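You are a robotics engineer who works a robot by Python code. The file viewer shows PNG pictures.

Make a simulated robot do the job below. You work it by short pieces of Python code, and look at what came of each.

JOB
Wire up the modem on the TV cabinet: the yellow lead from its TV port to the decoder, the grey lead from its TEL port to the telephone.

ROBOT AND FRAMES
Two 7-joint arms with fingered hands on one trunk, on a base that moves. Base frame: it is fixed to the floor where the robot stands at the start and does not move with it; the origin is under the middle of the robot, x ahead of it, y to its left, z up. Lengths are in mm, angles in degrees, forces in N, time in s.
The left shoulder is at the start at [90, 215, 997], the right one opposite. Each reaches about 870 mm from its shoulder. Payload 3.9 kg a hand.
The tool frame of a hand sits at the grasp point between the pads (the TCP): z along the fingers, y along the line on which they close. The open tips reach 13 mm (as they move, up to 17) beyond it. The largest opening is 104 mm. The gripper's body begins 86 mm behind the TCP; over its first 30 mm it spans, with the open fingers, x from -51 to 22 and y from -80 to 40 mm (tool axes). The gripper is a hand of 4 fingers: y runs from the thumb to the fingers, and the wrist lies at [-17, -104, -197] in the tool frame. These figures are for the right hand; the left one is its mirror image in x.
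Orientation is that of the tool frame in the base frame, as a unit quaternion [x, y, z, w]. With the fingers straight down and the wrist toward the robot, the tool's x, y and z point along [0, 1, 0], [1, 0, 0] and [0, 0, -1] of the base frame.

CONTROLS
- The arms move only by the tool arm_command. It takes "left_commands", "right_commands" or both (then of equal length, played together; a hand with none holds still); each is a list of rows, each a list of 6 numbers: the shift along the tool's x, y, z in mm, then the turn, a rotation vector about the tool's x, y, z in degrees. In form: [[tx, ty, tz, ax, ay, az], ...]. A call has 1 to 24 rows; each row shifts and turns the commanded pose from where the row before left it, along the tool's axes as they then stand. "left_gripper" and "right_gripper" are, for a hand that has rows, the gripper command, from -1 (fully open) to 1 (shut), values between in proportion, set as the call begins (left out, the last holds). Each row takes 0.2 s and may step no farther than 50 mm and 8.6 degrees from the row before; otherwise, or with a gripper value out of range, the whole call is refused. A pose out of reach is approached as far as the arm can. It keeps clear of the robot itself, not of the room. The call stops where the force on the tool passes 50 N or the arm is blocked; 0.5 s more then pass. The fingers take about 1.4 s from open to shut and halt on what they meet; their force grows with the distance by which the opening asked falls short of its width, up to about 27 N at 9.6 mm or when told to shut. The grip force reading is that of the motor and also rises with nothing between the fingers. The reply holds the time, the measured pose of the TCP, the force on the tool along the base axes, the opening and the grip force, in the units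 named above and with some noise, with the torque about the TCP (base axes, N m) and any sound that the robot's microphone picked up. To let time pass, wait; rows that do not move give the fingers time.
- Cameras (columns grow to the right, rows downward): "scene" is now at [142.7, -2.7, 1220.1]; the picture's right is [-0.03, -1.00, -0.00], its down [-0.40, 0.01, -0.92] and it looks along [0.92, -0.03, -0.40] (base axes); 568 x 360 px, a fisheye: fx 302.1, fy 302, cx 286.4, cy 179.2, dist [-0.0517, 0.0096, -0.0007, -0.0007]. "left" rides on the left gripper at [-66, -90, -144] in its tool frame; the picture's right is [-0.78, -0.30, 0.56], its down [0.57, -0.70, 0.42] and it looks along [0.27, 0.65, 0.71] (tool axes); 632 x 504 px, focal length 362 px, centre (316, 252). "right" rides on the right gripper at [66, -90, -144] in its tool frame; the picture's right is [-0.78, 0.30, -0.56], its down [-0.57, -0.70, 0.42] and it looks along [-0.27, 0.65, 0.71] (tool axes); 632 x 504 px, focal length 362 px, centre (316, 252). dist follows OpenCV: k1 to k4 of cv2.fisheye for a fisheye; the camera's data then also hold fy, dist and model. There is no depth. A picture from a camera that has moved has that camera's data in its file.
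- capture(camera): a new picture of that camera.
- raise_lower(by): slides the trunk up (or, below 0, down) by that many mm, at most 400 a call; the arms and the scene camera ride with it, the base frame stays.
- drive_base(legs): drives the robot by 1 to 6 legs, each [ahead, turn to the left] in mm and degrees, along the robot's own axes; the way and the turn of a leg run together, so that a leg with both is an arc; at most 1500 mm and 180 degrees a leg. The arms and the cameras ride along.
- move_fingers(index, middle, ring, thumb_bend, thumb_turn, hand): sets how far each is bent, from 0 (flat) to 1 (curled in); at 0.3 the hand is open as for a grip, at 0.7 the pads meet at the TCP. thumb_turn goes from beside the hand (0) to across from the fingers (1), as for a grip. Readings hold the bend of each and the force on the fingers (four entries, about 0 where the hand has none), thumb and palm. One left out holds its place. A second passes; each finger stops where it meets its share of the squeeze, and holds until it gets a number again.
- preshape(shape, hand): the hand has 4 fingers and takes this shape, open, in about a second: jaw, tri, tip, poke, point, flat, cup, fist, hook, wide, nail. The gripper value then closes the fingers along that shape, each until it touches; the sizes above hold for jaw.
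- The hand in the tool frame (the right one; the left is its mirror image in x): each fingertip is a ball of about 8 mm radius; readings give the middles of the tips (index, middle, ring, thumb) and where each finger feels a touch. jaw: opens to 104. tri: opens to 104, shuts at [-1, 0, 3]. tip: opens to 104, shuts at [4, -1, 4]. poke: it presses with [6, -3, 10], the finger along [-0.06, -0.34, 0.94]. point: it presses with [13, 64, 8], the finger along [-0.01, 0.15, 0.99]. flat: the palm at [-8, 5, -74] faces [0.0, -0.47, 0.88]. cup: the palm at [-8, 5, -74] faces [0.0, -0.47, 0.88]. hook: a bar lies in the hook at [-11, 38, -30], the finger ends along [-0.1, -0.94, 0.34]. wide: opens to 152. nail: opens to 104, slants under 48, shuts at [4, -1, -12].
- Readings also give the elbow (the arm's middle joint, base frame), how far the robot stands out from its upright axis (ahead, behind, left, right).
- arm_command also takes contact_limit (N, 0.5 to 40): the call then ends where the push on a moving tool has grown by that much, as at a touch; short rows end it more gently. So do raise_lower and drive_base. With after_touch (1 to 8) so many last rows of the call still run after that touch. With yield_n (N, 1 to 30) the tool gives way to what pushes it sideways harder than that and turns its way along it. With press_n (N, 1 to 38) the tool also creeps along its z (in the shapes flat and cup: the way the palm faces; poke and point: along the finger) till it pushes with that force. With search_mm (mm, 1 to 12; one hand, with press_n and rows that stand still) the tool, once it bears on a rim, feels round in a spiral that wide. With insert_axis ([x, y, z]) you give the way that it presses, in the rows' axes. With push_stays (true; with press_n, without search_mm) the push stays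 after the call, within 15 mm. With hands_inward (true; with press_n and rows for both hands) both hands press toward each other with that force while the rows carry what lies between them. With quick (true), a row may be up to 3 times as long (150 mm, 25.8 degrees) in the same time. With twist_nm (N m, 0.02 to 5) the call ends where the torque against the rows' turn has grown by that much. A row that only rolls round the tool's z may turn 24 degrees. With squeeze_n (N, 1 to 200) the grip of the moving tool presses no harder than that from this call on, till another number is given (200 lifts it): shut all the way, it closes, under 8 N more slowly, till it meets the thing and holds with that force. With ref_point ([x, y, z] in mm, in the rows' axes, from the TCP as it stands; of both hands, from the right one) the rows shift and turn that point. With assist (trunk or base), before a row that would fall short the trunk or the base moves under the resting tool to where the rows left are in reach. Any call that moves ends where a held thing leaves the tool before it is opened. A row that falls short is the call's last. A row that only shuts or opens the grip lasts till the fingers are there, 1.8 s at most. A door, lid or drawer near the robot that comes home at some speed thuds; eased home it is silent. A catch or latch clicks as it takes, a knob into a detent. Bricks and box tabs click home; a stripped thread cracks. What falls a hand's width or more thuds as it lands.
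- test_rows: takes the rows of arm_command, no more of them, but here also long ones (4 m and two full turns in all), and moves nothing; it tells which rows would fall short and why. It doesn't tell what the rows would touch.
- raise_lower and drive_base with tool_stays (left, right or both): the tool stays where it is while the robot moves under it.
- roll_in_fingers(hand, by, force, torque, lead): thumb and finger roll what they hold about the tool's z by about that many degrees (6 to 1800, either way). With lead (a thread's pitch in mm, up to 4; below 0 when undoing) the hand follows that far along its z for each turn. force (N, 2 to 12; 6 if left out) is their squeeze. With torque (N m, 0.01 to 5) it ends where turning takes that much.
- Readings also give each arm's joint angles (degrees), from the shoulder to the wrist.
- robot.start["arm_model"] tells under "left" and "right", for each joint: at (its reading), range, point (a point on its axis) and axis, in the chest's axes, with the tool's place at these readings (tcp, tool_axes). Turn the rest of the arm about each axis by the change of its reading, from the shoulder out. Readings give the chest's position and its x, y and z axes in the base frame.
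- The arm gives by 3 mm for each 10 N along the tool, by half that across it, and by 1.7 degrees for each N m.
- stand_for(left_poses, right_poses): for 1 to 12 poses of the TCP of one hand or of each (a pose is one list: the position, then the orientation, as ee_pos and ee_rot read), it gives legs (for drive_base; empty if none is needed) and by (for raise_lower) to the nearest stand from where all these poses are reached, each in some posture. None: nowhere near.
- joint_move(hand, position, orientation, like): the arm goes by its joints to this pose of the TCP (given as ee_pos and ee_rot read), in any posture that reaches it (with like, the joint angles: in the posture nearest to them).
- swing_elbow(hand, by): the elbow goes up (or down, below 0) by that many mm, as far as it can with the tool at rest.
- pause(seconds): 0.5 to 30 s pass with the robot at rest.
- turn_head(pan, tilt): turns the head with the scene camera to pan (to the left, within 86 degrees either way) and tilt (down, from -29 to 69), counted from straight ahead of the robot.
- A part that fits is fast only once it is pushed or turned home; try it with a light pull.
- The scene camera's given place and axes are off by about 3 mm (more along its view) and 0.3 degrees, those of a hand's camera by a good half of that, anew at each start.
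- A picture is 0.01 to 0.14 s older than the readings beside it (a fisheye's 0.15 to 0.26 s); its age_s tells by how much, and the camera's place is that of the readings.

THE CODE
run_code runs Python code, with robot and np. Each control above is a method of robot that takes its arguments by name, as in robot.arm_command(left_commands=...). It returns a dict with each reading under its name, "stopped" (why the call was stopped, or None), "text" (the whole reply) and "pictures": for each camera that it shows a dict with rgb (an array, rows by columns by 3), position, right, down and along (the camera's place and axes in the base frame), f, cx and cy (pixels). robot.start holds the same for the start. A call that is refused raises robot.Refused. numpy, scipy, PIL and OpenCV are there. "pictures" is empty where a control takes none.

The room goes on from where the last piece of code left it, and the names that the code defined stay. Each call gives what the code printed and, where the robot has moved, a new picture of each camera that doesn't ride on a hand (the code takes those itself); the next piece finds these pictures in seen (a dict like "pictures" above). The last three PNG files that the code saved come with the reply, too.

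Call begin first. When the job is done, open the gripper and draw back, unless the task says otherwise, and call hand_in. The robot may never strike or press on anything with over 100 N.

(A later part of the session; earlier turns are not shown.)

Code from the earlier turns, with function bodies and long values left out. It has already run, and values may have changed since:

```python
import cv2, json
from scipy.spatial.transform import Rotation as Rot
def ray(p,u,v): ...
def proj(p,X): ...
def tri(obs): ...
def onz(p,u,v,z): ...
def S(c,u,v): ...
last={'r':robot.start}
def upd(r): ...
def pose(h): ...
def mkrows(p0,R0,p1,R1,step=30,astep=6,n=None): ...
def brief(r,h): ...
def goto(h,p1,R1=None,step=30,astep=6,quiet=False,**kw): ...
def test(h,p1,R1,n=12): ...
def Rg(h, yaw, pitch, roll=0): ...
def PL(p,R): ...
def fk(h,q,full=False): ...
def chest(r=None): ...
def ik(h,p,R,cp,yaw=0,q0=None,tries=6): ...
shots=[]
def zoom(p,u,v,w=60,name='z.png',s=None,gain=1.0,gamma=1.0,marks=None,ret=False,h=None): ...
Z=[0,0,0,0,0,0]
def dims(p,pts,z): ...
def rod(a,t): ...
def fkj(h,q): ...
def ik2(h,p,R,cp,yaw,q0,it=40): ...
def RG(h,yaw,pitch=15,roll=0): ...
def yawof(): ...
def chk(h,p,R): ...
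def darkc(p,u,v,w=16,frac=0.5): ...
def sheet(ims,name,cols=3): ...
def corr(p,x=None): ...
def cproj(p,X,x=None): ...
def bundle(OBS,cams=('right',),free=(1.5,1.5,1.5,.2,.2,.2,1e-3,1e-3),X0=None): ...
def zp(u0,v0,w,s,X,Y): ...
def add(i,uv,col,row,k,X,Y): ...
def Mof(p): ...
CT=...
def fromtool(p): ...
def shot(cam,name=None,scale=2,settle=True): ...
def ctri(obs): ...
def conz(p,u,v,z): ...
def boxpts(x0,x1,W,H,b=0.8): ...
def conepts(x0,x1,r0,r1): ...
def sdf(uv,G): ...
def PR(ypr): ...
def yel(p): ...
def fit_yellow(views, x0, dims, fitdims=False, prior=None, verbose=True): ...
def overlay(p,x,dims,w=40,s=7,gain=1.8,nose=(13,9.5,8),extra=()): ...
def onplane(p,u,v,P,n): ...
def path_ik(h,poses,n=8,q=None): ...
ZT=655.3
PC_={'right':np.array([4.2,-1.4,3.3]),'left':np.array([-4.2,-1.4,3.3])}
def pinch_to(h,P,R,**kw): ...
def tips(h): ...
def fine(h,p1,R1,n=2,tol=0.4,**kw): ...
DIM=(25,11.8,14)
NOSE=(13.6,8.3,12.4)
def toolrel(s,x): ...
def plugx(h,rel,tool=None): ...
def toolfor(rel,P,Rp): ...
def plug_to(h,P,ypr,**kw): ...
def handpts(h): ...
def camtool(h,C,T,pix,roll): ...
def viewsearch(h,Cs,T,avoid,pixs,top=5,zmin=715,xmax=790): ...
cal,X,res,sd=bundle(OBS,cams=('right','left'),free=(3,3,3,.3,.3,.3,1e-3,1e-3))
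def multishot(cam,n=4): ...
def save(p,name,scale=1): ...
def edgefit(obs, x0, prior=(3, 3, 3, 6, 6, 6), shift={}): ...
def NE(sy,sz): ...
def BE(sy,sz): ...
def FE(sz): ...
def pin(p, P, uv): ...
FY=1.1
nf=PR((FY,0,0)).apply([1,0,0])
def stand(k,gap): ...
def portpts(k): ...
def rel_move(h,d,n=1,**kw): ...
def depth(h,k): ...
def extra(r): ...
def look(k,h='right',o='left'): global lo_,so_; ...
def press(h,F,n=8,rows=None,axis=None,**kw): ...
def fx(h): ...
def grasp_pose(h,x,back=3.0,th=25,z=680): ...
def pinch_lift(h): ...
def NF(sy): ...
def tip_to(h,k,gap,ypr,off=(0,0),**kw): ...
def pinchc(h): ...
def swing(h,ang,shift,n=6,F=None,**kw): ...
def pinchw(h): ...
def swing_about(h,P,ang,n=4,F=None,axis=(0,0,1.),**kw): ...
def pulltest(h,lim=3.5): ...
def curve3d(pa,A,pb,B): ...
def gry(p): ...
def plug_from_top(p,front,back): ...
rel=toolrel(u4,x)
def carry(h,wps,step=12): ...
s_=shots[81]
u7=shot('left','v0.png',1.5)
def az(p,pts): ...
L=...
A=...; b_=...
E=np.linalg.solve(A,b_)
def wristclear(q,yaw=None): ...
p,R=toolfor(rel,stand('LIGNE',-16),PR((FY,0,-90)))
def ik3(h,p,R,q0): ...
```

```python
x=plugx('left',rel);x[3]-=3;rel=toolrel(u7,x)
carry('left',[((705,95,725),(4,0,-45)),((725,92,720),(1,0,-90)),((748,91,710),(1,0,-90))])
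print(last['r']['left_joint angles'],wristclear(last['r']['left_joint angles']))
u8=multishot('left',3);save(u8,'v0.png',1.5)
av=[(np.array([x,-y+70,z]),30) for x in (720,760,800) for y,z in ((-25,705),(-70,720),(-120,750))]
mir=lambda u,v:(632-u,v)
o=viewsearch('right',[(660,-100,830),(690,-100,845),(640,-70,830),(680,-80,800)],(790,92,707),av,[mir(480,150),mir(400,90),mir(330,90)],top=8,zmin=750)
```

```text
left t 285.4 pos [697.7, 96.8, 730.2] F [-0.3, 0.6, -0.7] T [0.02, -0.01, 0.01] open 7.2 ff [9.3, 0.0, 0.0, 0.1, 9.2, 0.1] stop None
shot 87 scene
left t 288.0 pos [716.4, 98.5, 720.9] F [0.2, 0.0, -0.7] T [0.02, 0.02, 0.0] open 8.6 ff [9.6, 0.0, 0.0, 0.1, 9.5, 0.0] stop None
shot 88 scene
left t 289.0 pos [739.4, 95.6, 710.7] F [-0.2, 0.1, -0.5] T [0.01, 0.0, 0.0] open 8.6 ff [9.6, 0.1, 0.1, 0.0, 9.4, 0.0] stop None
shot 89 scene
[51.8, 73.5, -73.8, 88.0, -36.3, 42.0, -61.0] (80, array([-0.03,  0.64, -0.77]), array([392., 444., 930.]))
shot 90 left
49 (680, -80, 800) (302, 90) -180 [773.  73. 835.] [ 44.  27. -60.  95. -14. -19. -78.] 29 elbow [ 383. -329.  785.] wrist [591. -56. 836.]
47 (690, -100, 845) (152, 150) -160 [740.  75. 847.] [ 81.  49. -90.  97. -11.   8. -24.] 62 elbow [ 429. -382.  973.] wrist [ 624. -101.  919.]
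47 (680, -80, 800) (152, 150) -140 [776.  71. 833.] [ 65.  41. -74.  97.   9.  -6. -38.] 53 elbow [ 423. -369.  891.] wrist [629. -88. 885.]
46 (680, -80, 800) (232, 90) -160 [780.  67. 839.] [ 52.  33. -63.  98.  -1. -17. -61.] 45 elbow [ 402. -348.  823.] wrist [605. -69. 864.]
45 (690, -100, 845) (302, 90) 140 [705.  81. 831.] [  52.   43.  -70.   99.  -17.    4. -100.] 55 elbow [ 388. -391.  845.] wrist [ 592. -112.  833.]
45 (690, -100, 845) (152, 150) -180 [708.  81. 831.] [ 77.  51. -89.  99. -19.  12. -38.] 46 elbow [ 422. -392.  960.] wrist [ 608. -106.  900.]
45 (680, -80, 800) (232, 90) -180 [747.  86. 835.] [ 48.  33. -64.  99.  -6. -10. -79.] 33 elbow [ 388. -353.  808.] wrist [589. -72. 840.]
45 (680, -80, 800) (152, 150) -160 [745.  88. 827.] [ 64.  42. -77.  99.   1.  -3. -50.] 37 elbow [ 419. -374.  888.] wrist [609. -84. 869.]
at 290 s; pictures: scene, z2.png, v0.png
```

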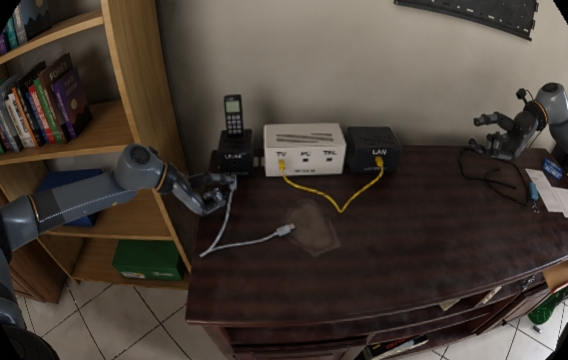

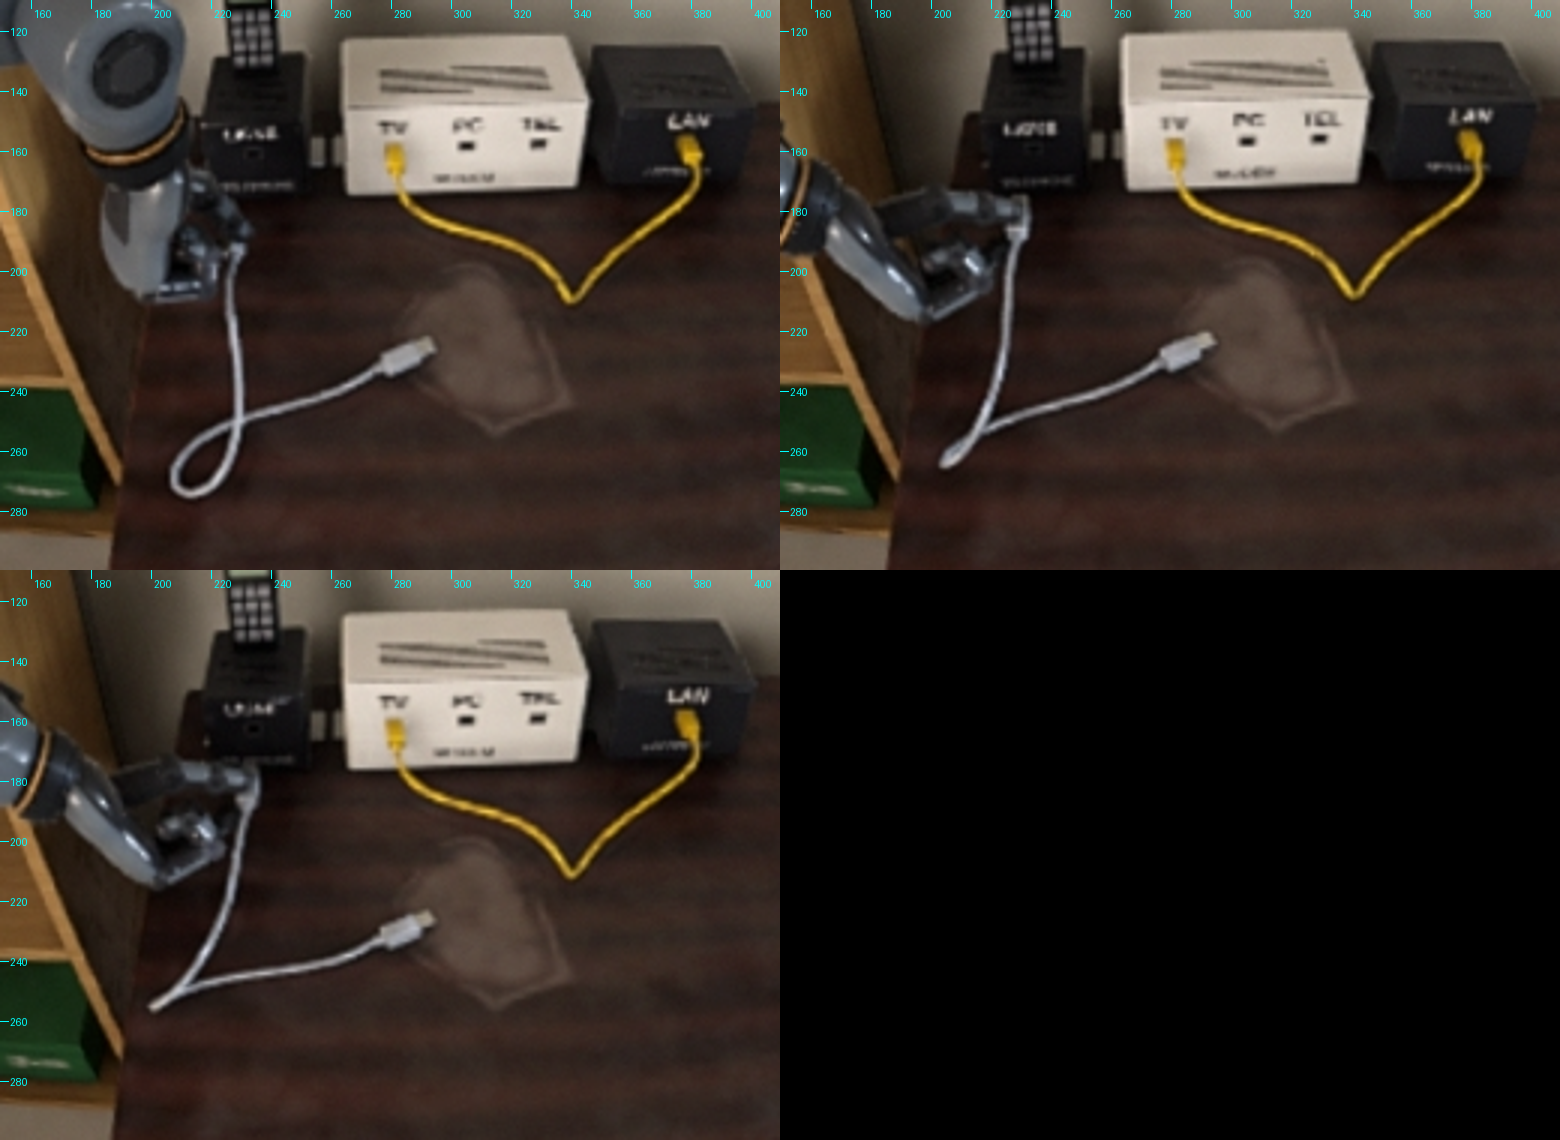

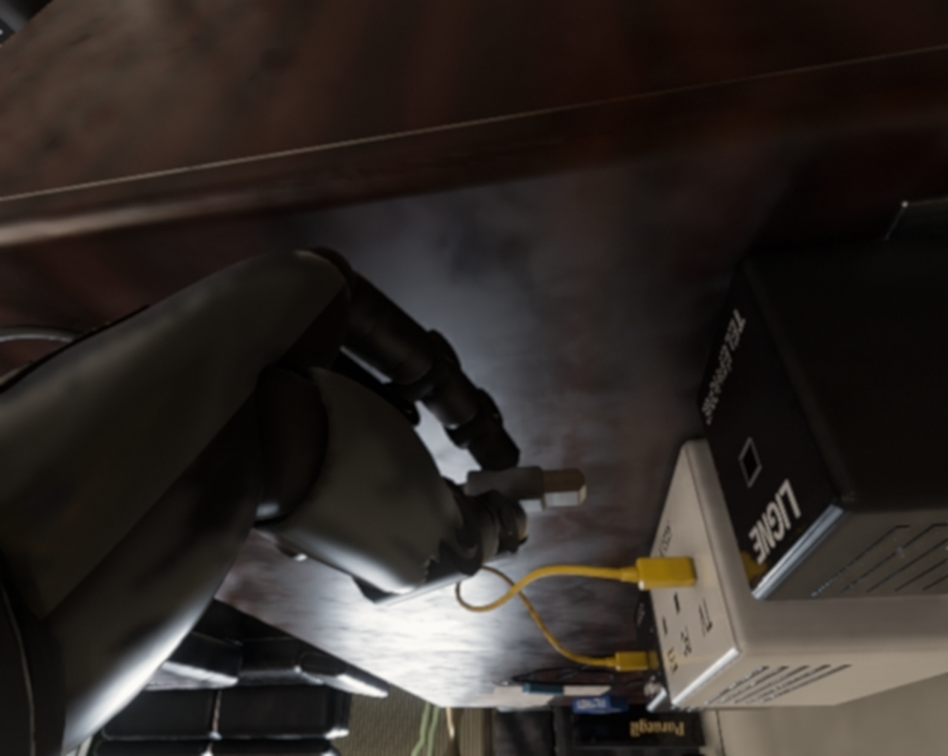

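```python
upd(robot.preshape(shape='fist',hand='right'))
pR,RR=camtool('right',np.array([685,-105,845.]),(785,92,707),(160,145),-165)
for P in [(660,-200,890),pR]:
    t=test('right',P,RR)
    if 'every row is in reach' not in t: print(t);break
    goto('right',P,RR)
w1=multishot('right',4);u8=multishot('left',5);save(w1,'v1.png',1.5)
xp=plugx('left',rel);print(xp)
c=cproj(w1,xp[:3]+[5,0,0])
sheet([zoom(w1,*c,36,s=11,gain=1.8,gamma=0.8,ret=True),zoom(u8,360,322,36,s=11,gain=2.4,gamma=0.8,ret=True)],'z1.png',2)
sheet([zoom(p_,*cproj(p_,X['LIGNE']),24,s=12,gain=2.5,ret=True,marks=[cproj(p_,X['LIGNE'])]) for p_ in (w1,u8)],'z2.png',2)
```

```text
right t 293.4 pos [661.3, -200.4, 889.7] F [-0.2, 0.1, -0.5] T [0.0, 0.02, 0.0] open 0.2 ff [0.1, 0.1, 0.1, 0.1, 0.0, 0.0] stop None
  err [ 1.3 -0.4 -0.3] 0.28 q [73.2, 98.2, -89.8, 116.2, 2.4, 38.2, -49.2]
   ["right joints allow a turn about the tool's z of: [220.0, -50.0]"]
right t 296.1 pos [728.1, 71.2, 848.0] F [-0.9, 0.4, -0.3] T [0.02, 0.05, -0.01] open 0.2 ff [0.0, 0.0, 0.0, 0.0, 0.0, 0.0] stop None
  err [-0.85 -0.6   1.59] 0.26 q [81.0, 51.7, -90.7, 101.9, -1.1, 6.1, -38.7]
   ["right joints allow a turn about the tool's z of: [170.0, -90.0]"]
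shot 91 right
shot 92 left
[747.05  90.46 710.36   0.98  -0.01 -89.73]
at 297 s; pictures: scene, v1.png, z1.png, z2.png
```

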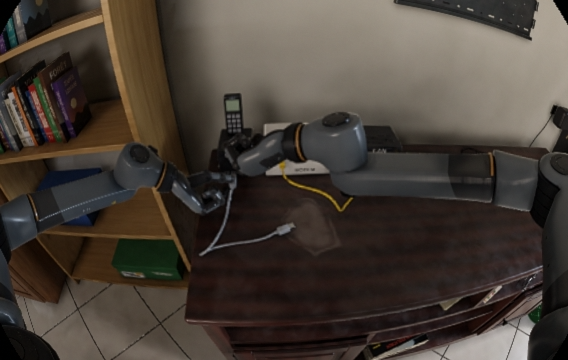

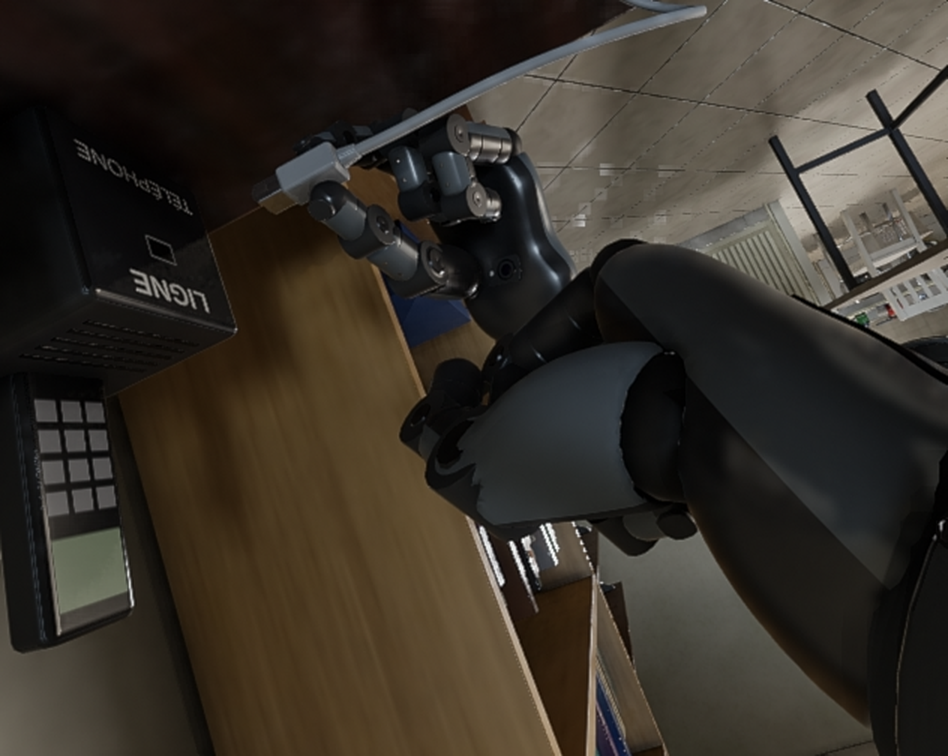

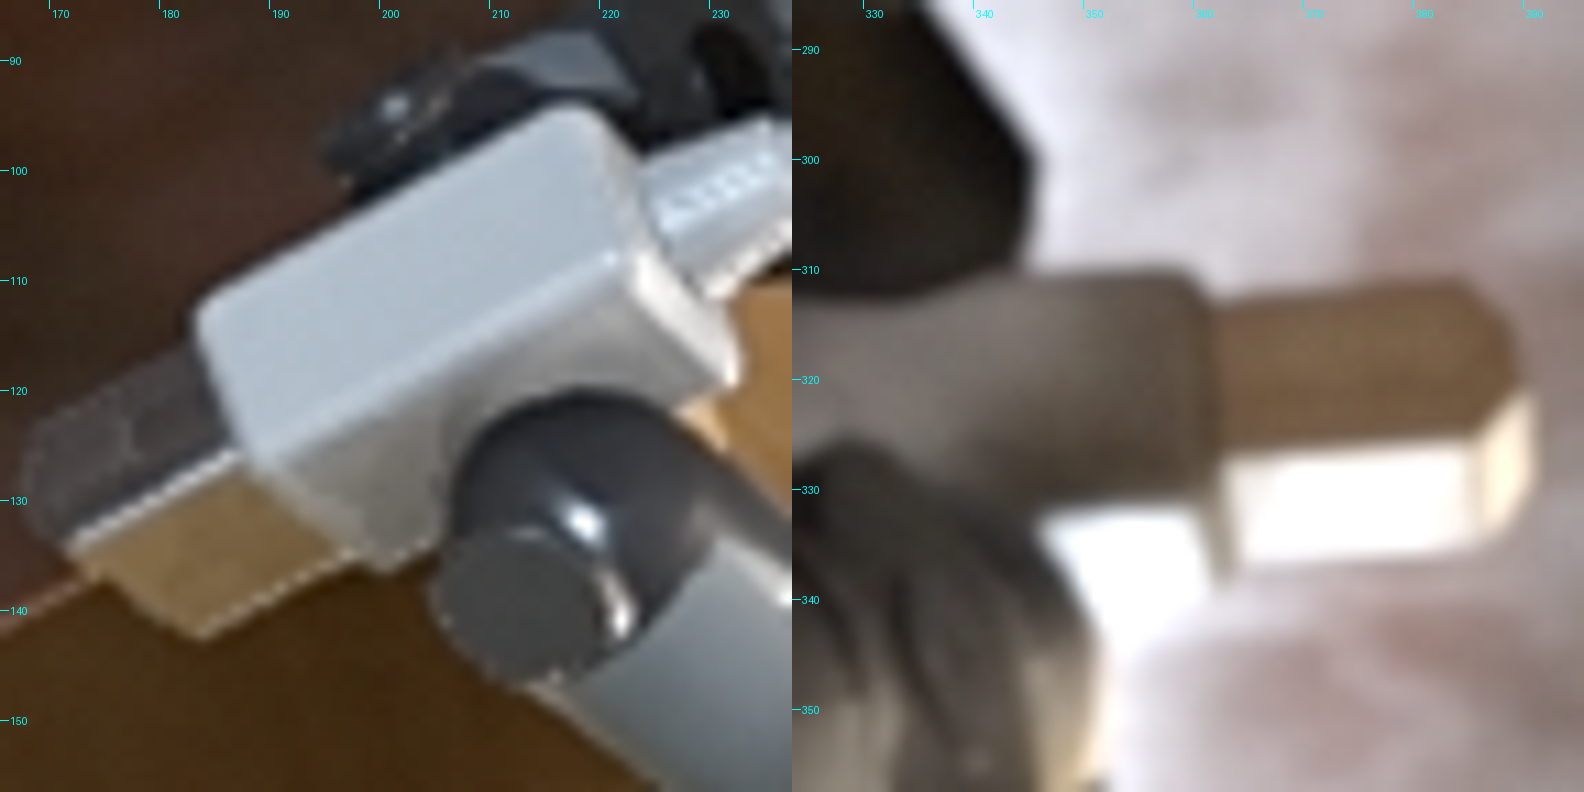

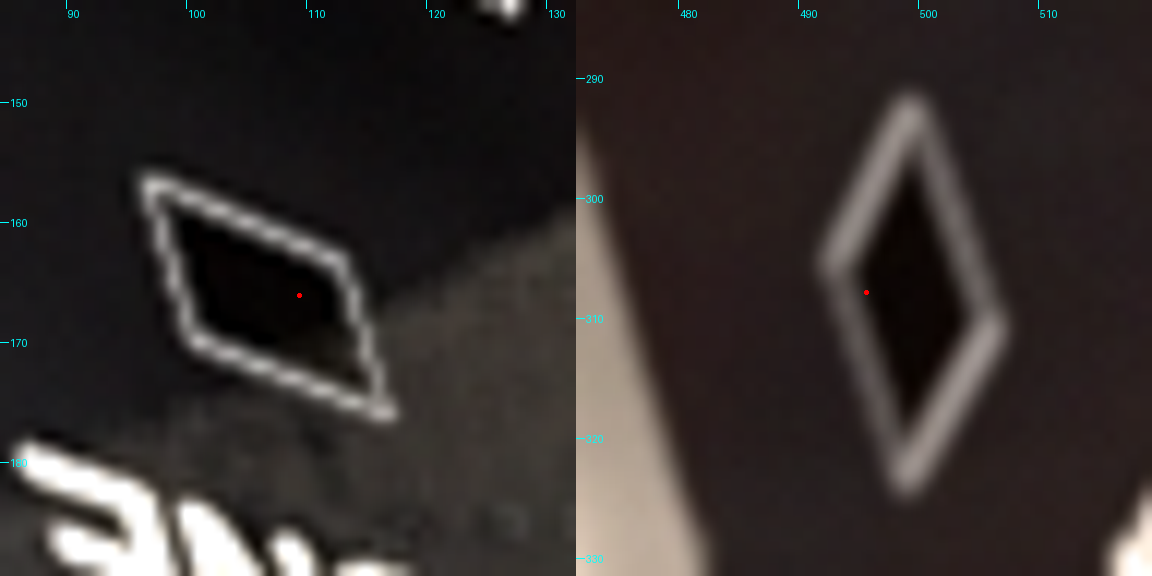

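```python
uvw=(106.7,166.2);uvu=(499.3,308)
Xg,e=ctri([(w1,*uvw),(u8,*uvu)]);print(Xg,e,X['LIGNE'])
# phone face direction from its top front edge
print(conz(w1,97/1.5,291/1.5,735),conz(w1,234/1.5,330/1.5,735))
X['LIGNE']=Xg
sh={w1['id']:pin(w1,Xg,uvw),u8['id']:pin(u8,Xg,uvu)}
ob=[(u8,NE(-1,1),[(363,327.2),(384,325.5)]),(u8,NE(1,1),[(362,312.6),(383,311)]),(u8,NE(-1,-1),[(365,337),(385,335)]),(u8,BE(1,1),[(346,310.2),(358,309.6),(315,311)]),(u8,FE(1),[(361.3,316),(362,325)]),(u8,NF(-1),[(385.5,326),(386,334)]),
(w1,BE(1,-1),[(185,110.8),(215,94.5)]),(w1,NE(-1,-1),[(173,133.5),(186,126)]),(w1,NE(-1,1),[(185,142.3),(197,135.3)]),(w1,NE(1,-1),[(169,122.5),(182,115.8)]),(w1,FE(-1),[(183.8,116),(186.5,124)]),(w1,BE(-1,-1),[(190,126),(221,107.8)]),(w1,BE(-1,1),[(201,136.5),(231,119.8)]),(w1,NF(-1),[(172.5,135.3),(183,142.3)])]
xf=edgefit(ob,xp,prior=(4,4,4,10,10,10),shift=sh)
rel=toolrel(u8,xf);print(rel[0])
p,R=toolfor(rel,stand('LIGNE',-18),PR((FY,0,-90)));print(test('left',p,R));q=ik3('left',p,R,last['r']['left_joint angles']);print(q,wristclear(q),'cam',p+R.apply(CT['left'][0]))
```

```text
[824.36  91.96 706.94] [0.23 0.23] [822.7   92.57 707.24]
[829.72  57.54 735.  ] [828.12 135.78 735.  ]
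edgefit [746.31  88.66 710.13   2.22  -0.92 -88.05] res px [ 0.1  0.6  0.   0.3 -0.7  0.2 -0.2 -0.4  1.   0.7  0.6  0.8  0.6  0.1
  1.  -0.3 -0.4  0.4  0.2 -0.9 -0.2  0.5  0.7  0.  -0.5  0.2  0.2 -1.4
 -1.2] sd [0.08 0.13 0.08 0.39 0.28 0.63]
[-4.15 -0.32  9.97]
every row is in reach
left fingertips at the last pose, as now bent (base frame): [[814.0, 99.0, 696.0], [777.0, 147.0, 717.0], [758.0, 146.0, 725.0], [814.0, 97.0, 719.0]]
[ 56.68  61.2  -74.29  65.84 -32.35  53.01 -66.26] (12, array([-0.12,  0.6 , -0.79]), array([434., 400., 905.])) cam [834.67 264.92 779.52]
at 297 s; pictures: scene
```

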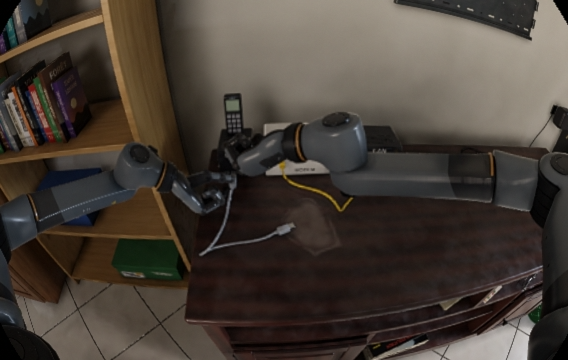

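```python
r=upd(robot.swing_elbow(hand='left',by=60));print(r['left_joint angles'],r['left_elbow'])
q=ik3('left',p,R,last['r']['left_joint angles']);print(q,wristclear(q))
tip_to('left','LIGNE',18,(FY,0,-90),step=8,contact_limit=4,quiet=True);depth('left','LIGNE')
tip_to('left','LIGNE',4,(FY,0,-90),step=4,contact_limit=3,quiet=True);depth('left','LIGNE')
w2=multishot('right',3);u9=multishot('left',3);xp=plugx('left',rel);depth('left','LIGNE');print(last['r']['left_joint angles'],wristclear(last['r']['left_joint angles']))
sheet([overlay(p_,xp,DIM,w=45,s=9,gain=2.2,nose=NOSE,extra=portpts('LIGNE')) for p_ in (w2,u9)],'z1.png',2)
zoom(w2,118,160,30,s=15,gain=2.4,gamma=0.8,name='z2.png')
```

```text
[69.5, 75.6, -99.9, 91.6, -15.2, 35.2, -75.5] [407.1, 437.2, 984.2]
[ 69.98  63.13 -99.33  69.18  -9.76  47.34 -78.39] (13, array([-0.33,  0.55, -0.77]), array([448., 393., 957.]))
nose depth -18.8  side -1.1  up -0.1 [  1.3  -0.  -90.3] [-7.8, 10.2, 2.1] [-0.7, -12.2, 2.8]
nose depth -3.5  side 0.6  up -0.1 [  0.7  -0.1 -89.7] [-7.8, 10.2, 2.1] [-0.7, -12.2, 2.8]
shot 93 right
shot 94 left
nose depth -3.7  side 0.5  up -0.0 [  0.7  -0.2 -89.7] [-7.8, 10.2, 2.1] [-0.7, -12.2, 2.8]
[68.9, 66.9, -98.2, 75.7, -11.9, 44.6, -77.9] (32, array([-0.31,  0.56, -0.77]), array([436., 407., 962.]))
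at 302 s; pictures: scene, z1.png, z2.png
```

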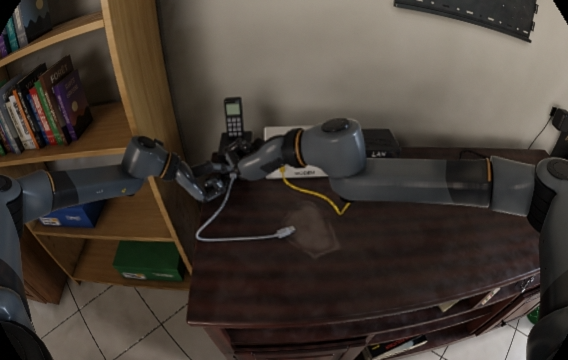

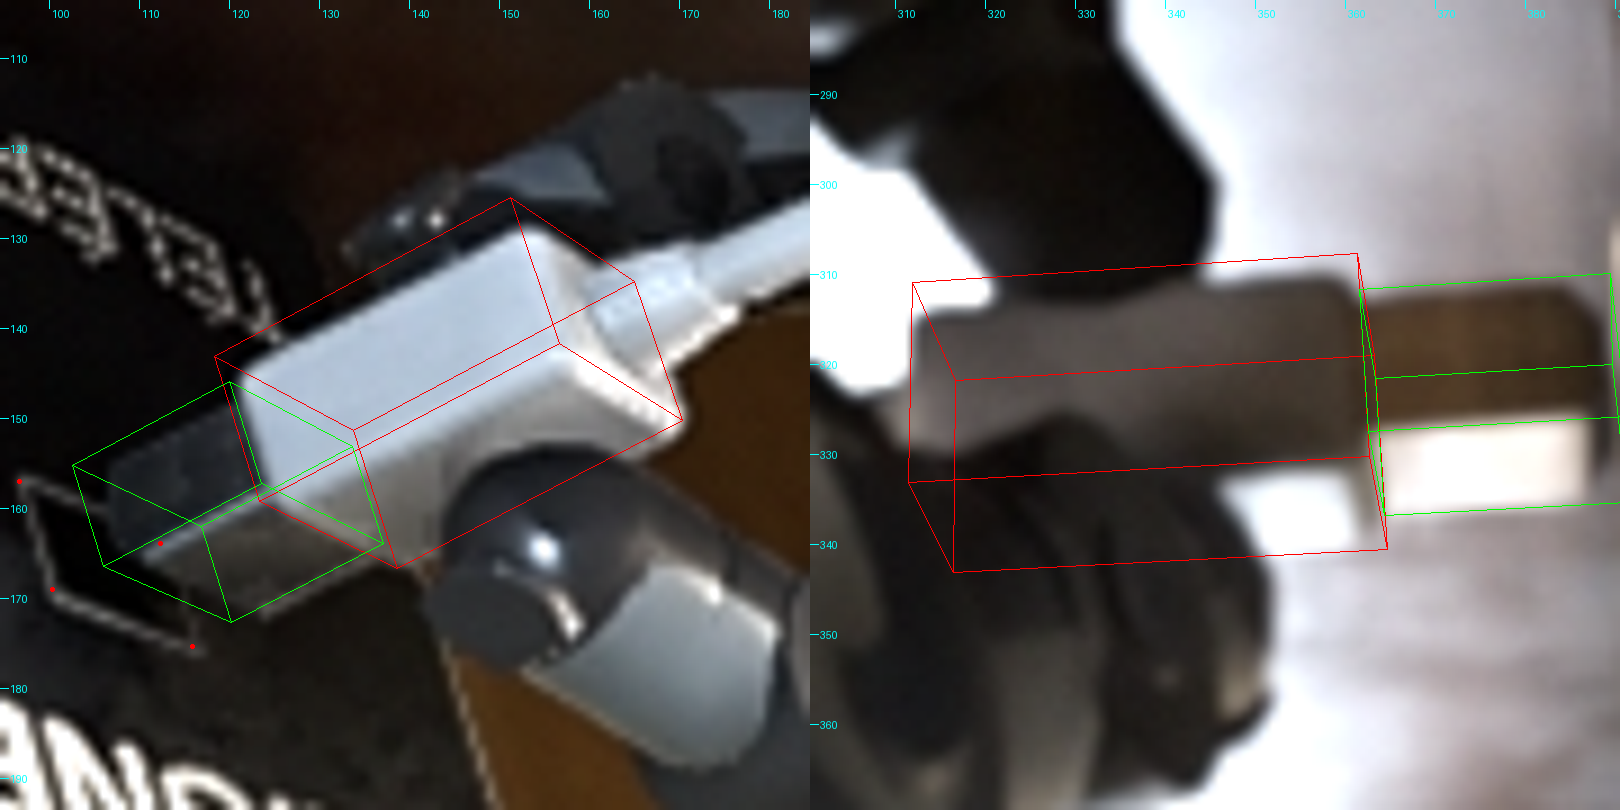

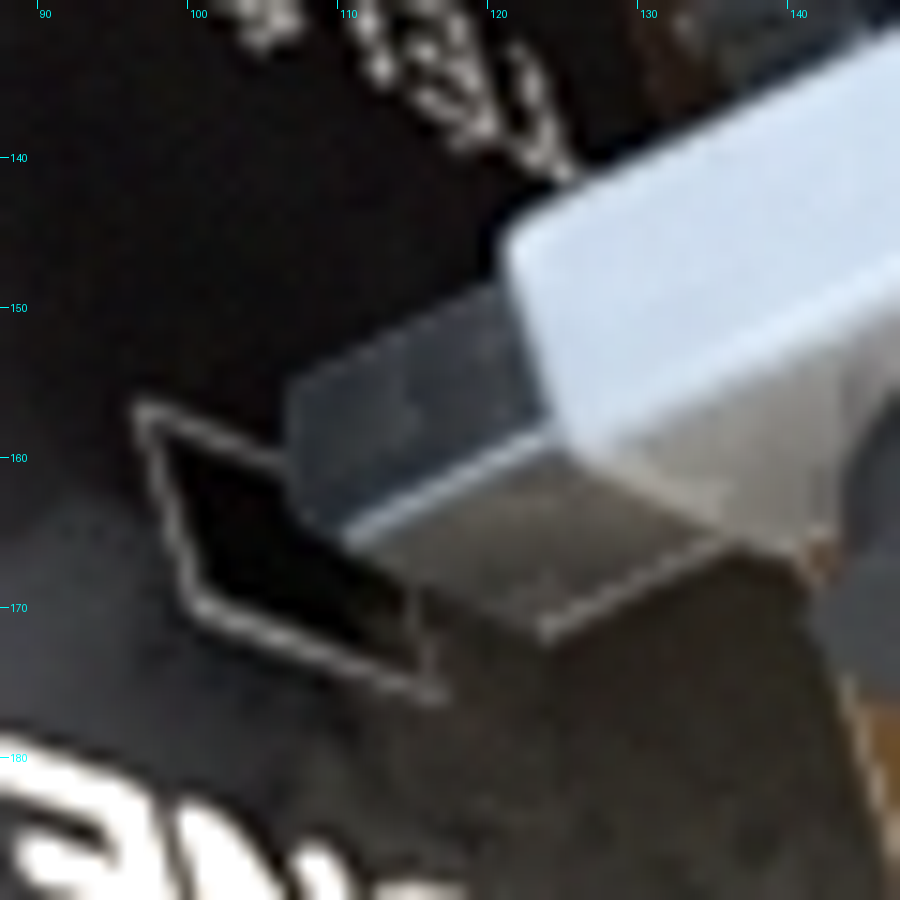

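```python
r=rel_move('left',nf*1.5+[0,-0.7,-0.5],1);depth('left','LIGNE')
r=rel_move('left',nf*10,8,contact_limit=3.5);depth('left','LIGNE');extra(r)
w2=multishot('right',3);u9=multishot('left',2);xp=plugx('left',rel);depth('left','LIGNE');brief(last['r'],'left')
xi=np.r_[X['LIGNE']-nf*(12.5+7),FY,0,-90]
sheet([overlay(p_,xi,DIM,w=45,s=9,gain=2.2,nose=NOSE,extra=portpts('LIGNE')) for p_ in (w2,u9)],'z1.png',2)
```

```text
left t 303.0 pos [788.0, 98.3, 707.7] F [1.2, 0.6, -0.5] T [0.02, 0.01, 0.01] open 8.6 ff [9.9, 0.0, 0.0, 0.0, 9.6, 0.0] stop None
nose depth -2.6  side -0.7  up -0.8 [  0.7  -0.2 -89.7] [-7.8, 10.2, 2.1] [-0.7, -12.2, 2.8]
left t 305.1 pos [796.1, 100.6, 707.3] F [-1.2, 0.2, -1.0] T [0.0, 0.0, -0.02] open 7.0 ff [17.3, 0.0, 0.0, 0.0, 17.0, 0.0] stop stopped in row 8 (left hand): the force on the tool changed by as much as was asked; the commanded pose now lies on the row's line, as far along as the tool got
nose depth 5.6  side 1.5  up -1.2 [  0.7  -0.2 -89.7] [-7.7, 10.2, 4.2] [0.8, -9.2, 2.9]
["stopped in row 8 (left hand): the force on the tool changed by as much as was asked; the commanded pose now lies on the row's line, as far along as the tool got"]
shot 95 right
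shot 96 left
nose depth 5.1  side 1.3  up -1.1 [  0.7  -0.2 -89.7] [-7.7, 10.2, 4.2] [-0.5, -11.8, 3.2]
left t 306.1 pos [795.7, 100.5, 707.4] F [-1.9, 0.3, 0.0] T [-0.01, -0.02, 0.02] open 8.5 ff [9.6, 0.1, 0.0, 0.1, 9.7, 0.0] stop None
at 306 s; pictures: scene, z1.png
```

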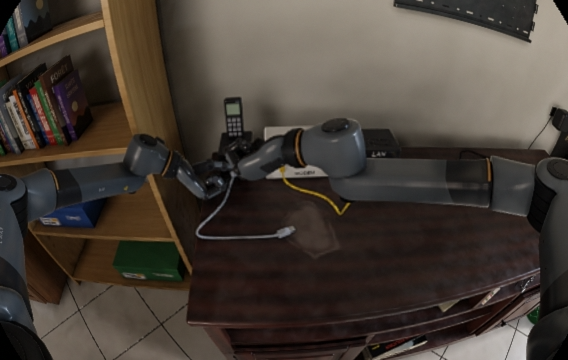

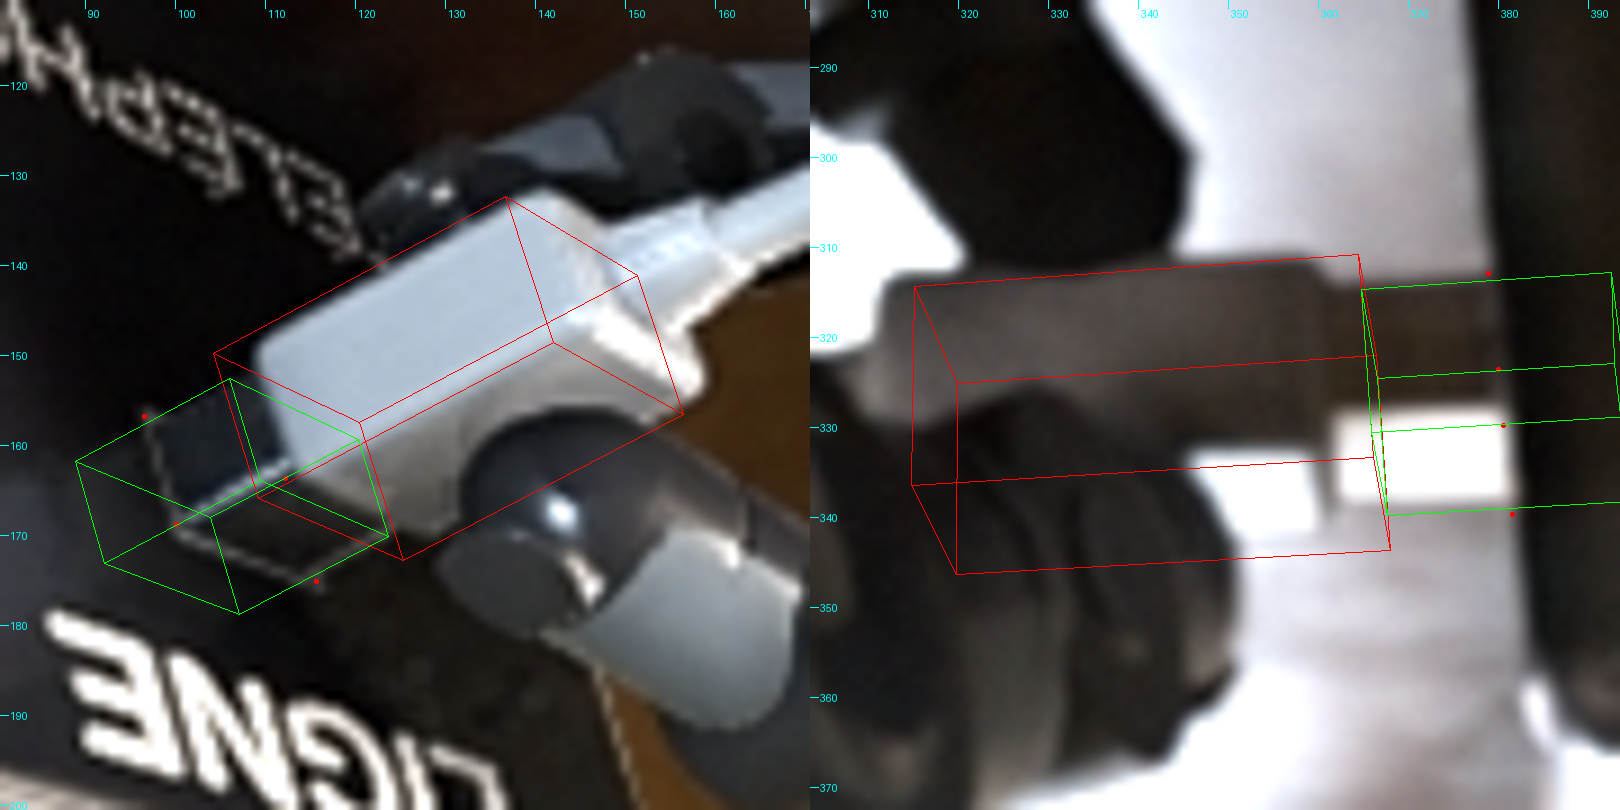

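```python
r=upd(robot.arm_command(left_commands=[Z]*3,left_gripper=1,squeeze_n=26));brief(r,'left')
for k in range(2):
    r=press('left',19,6);depth('left','LIGNE');print(wristclear(r['left_joint angles']))
    if r.get('heard'): break
w2=multishot('right',3);brief(last['r'],'left')
xi=np.r_[X['LIGNE']-nf*(12.5),FY,0,-90]
overlay(w2,xi,DIM,w=45,s=9,gain=2.2,nose=NOSE,extra=portpts('LIGNE')).save('z1.png')
```

```text
left t 306.7 pos [795.7, 100.5, 707.4] F [-1.2, -0.2, 0.1] T [-0.02, 0.03, -0.02] open 8.6 ff [11.4, 0.0, 0.1, 0.0, 11.5, 0.1] stop None
left t 308.4 pos [803.5, 99.8, 707.9] F [-14.7, 3.0, 0.4] T [-0.05, 0.09, -0.04] open 7.0 ff [23.5, 0.0, 0.1, 0.0, 25.6, 0.0] stop None
[]
nose depth 12.9  side 0.4  up -0.9 [  0.6   0.3 -89.8] [-7.7, 10.2, 4.2] [2.8, -8.5, 1.2]
(14, array([-0.31,  0.56, -0.77]), array([445., 395., 954.]))
left t 309.9 pos [808.6, 99.7, 707.1] F [-16.7, 4.8, 2.3] T [-0.08, 0.15, -0.03] open 6.1 ff [22.7, 0.0, 0.1, 0.0, 26.1, 0.0] stop None
[]
nose depth 18.0  side 0.2  up -1.9 [  0.6   0.6 -89.8] [-7.7, 10.2, 4.2] [7.8, -7.0, -0.5]
(11, array([-0.32,  0.56, -0.77]), array([447., 391., 953.]))
shot 97 right
left t 310.4 pos [808.5, 99.7, 707.1] F [-15.5, 4.0, 2.4] T [-0.06, 0.22, -0.04] open 6.5 ff [24.2, 0.0, 0.1, 0.1, 27.1, 0.0] stop None
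at 310 s; pictures: scene, z1.png
```

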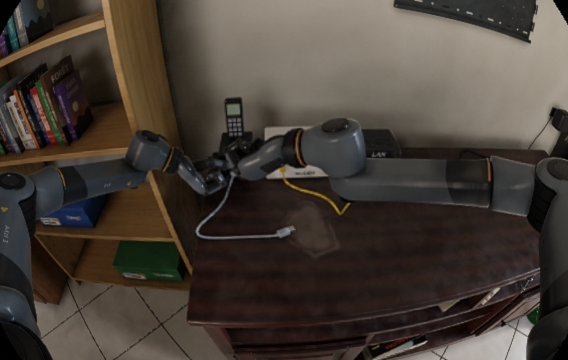

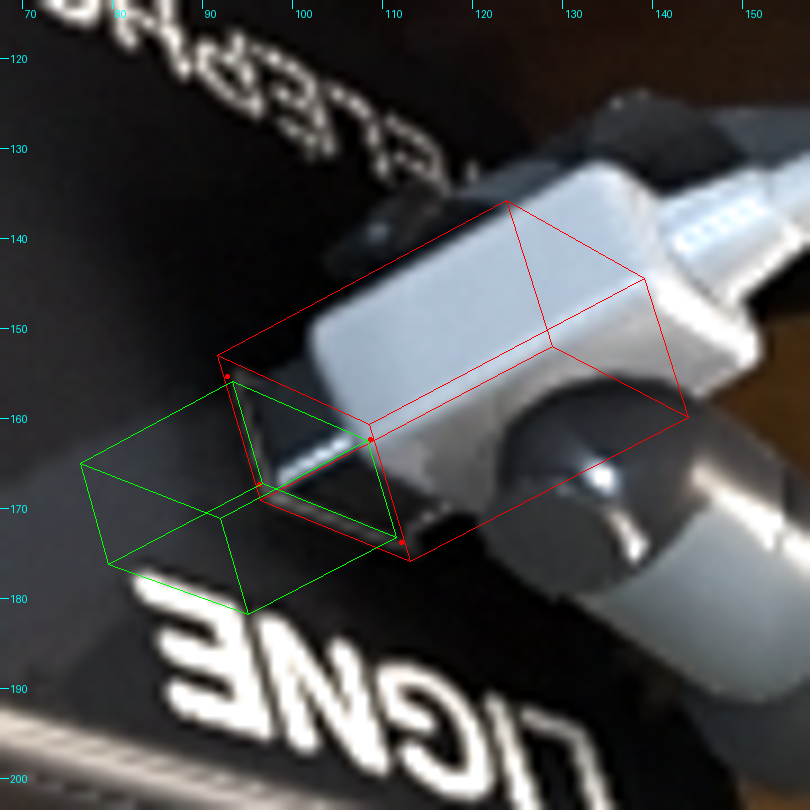

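```python
for i in range(8):
    F=fx('left')@nf;print(round(F,1),last['r']['left_fingertips'][3])
    if F>-3: break
    rel_move('left',-nf*(3 if F<-7 else 1.5),1)
r=upd(robot.arm_command(left_commands=[Z]*6,left_gripper=0.5));brief(r,'left');extra(r)
w3=multishot('right',3);u10=multishot('left',2);print(tips('left')[[0,3]],X['LIGNE'])
xi=np.r_[X['LIGNE']-nf*(12.5+6),FY,0,-90]
sheet([overlay(p_,xi,DIM,w=50,s=8,gain=2.2,nose=NOSE,extra=portpts('LIGNE')+list(tips('left'))) for p_ in (w3,u10)],'z1.png',2)
```

```text
-15.7 [7.8, -7.0, -0.5]
left t 311.5 pos [808.0, 100.7, 706.4] F [-11.1, 4.3, 0.5] T [-0.05, 0.12, -0.04] open 6.8 ff [27.0, 0.1, 0.1, 0.0, 29.5, 0.0] stop None
-12.0 [5.4, -6.8, 1.1]
left t 312.4 pos [806.8, 99.4, 707.7] F [-7.6, 3.0, 2.3] T [-0.05, 0.09, 0.0] open 6.7 ff [28.2, 0.1, 0.1, 0.0, 30.7, 0.0] stop None
-7.7 [4.3, -8.6, 1.6]
left t 313.5 pos [806.0, 100.0, 706.7] F [-2.0, 1.4, -0.3] T [-0.02, 0.05, 0.0] open 6.3 ff [29.7, 0.0, 0.0, 0.1, 29.8, 0.0] stop None
-2.0 [3.7, -8.5, 1.2]
left t 316.2 pos [805.6, 99.0, 707.7] F [0.8, 0.3, 0.5] T [0.02, -0.02, 0.01] open 26.7 ff [0.1, 0.1, 0.0, 0.0, 0.0, 0.1] stop None
[]
shot 98 right
shot 99 left
[[809.34  97.88 686.46]
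 [813.19  97.35 728.83]] [824.36  91.96 706.94]
at 317 s; pictures: scene, z1.png
```

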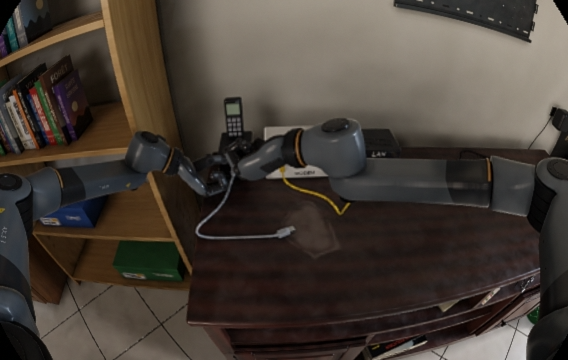

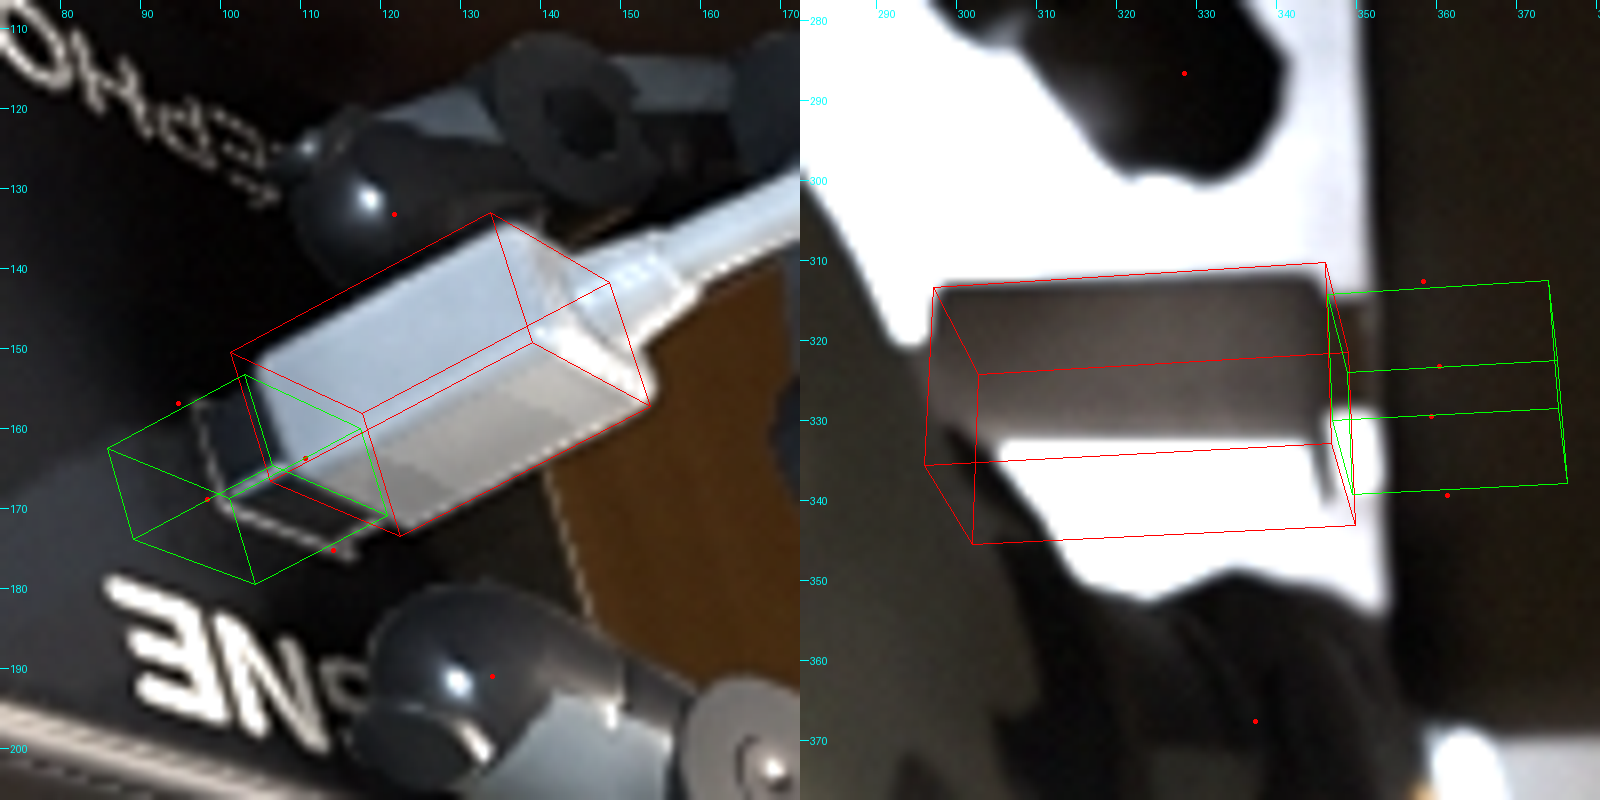

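```python
p,R=pose('left');R2=Rot.from_euler('z',7,degrees=True)*Rot.from_euler('y',6,degrees=True)*R
G=X['LIGNE']-nf*(6+12.5+5)+[0,0.8,0]
p2=G-R2.apply(PC_['left'])
q=ik3('left',p2+nf*13,R2,last['r']['left_joint angles']);print(q,wristclear(q),p2+nf*13+R2.apply(CT['left'][0]))
goto('left',p2,R2,step=3,astep=3,contact_limit=3);print(tips('left')[[0,3]],G)
w3=multishot('right',3);u10=multishot('left',2)
sheet([overlay(p_,xi,DIM,w=50,s=8,gain=2.0,nose=NOSE,extra=portpts('LIGNE')+list(tips('left'))) for p_ in (w3,u10)],'z1.png',2)
```

```text
[ 71.12  64.01 -99.8   73.06 -11.2   42.75 -67.31] (29, array([-0.29,  0.57, -0.77]), array([447., 397., 964.])) [821.85 261.43 776.12]
left t 318.5 pos [796.7, 91.9, 709.0] F [0.2, 0.0, 0.5] T [-0.01, -0.02, 0.02] open 26.7 ff [0.0, 0.1, 0.0, 0.1, 0.0, 0.0] stop None
  err [ 1.27 -0.93  1.22] 0.18 q [70.7, 66.3, -99.4, 76.7, -12.1, 41.5, -67.1]
   ["left joints allow a turn about the tool's z of: [250.0, -260.0]"]
[[798.19  91.04 687.59]
 [806.52  91.53 729.32]] [800.87  92.31 706.94]
shot 100 right
shot 101 left
at 320 s; pictures: scene, z1.png
```

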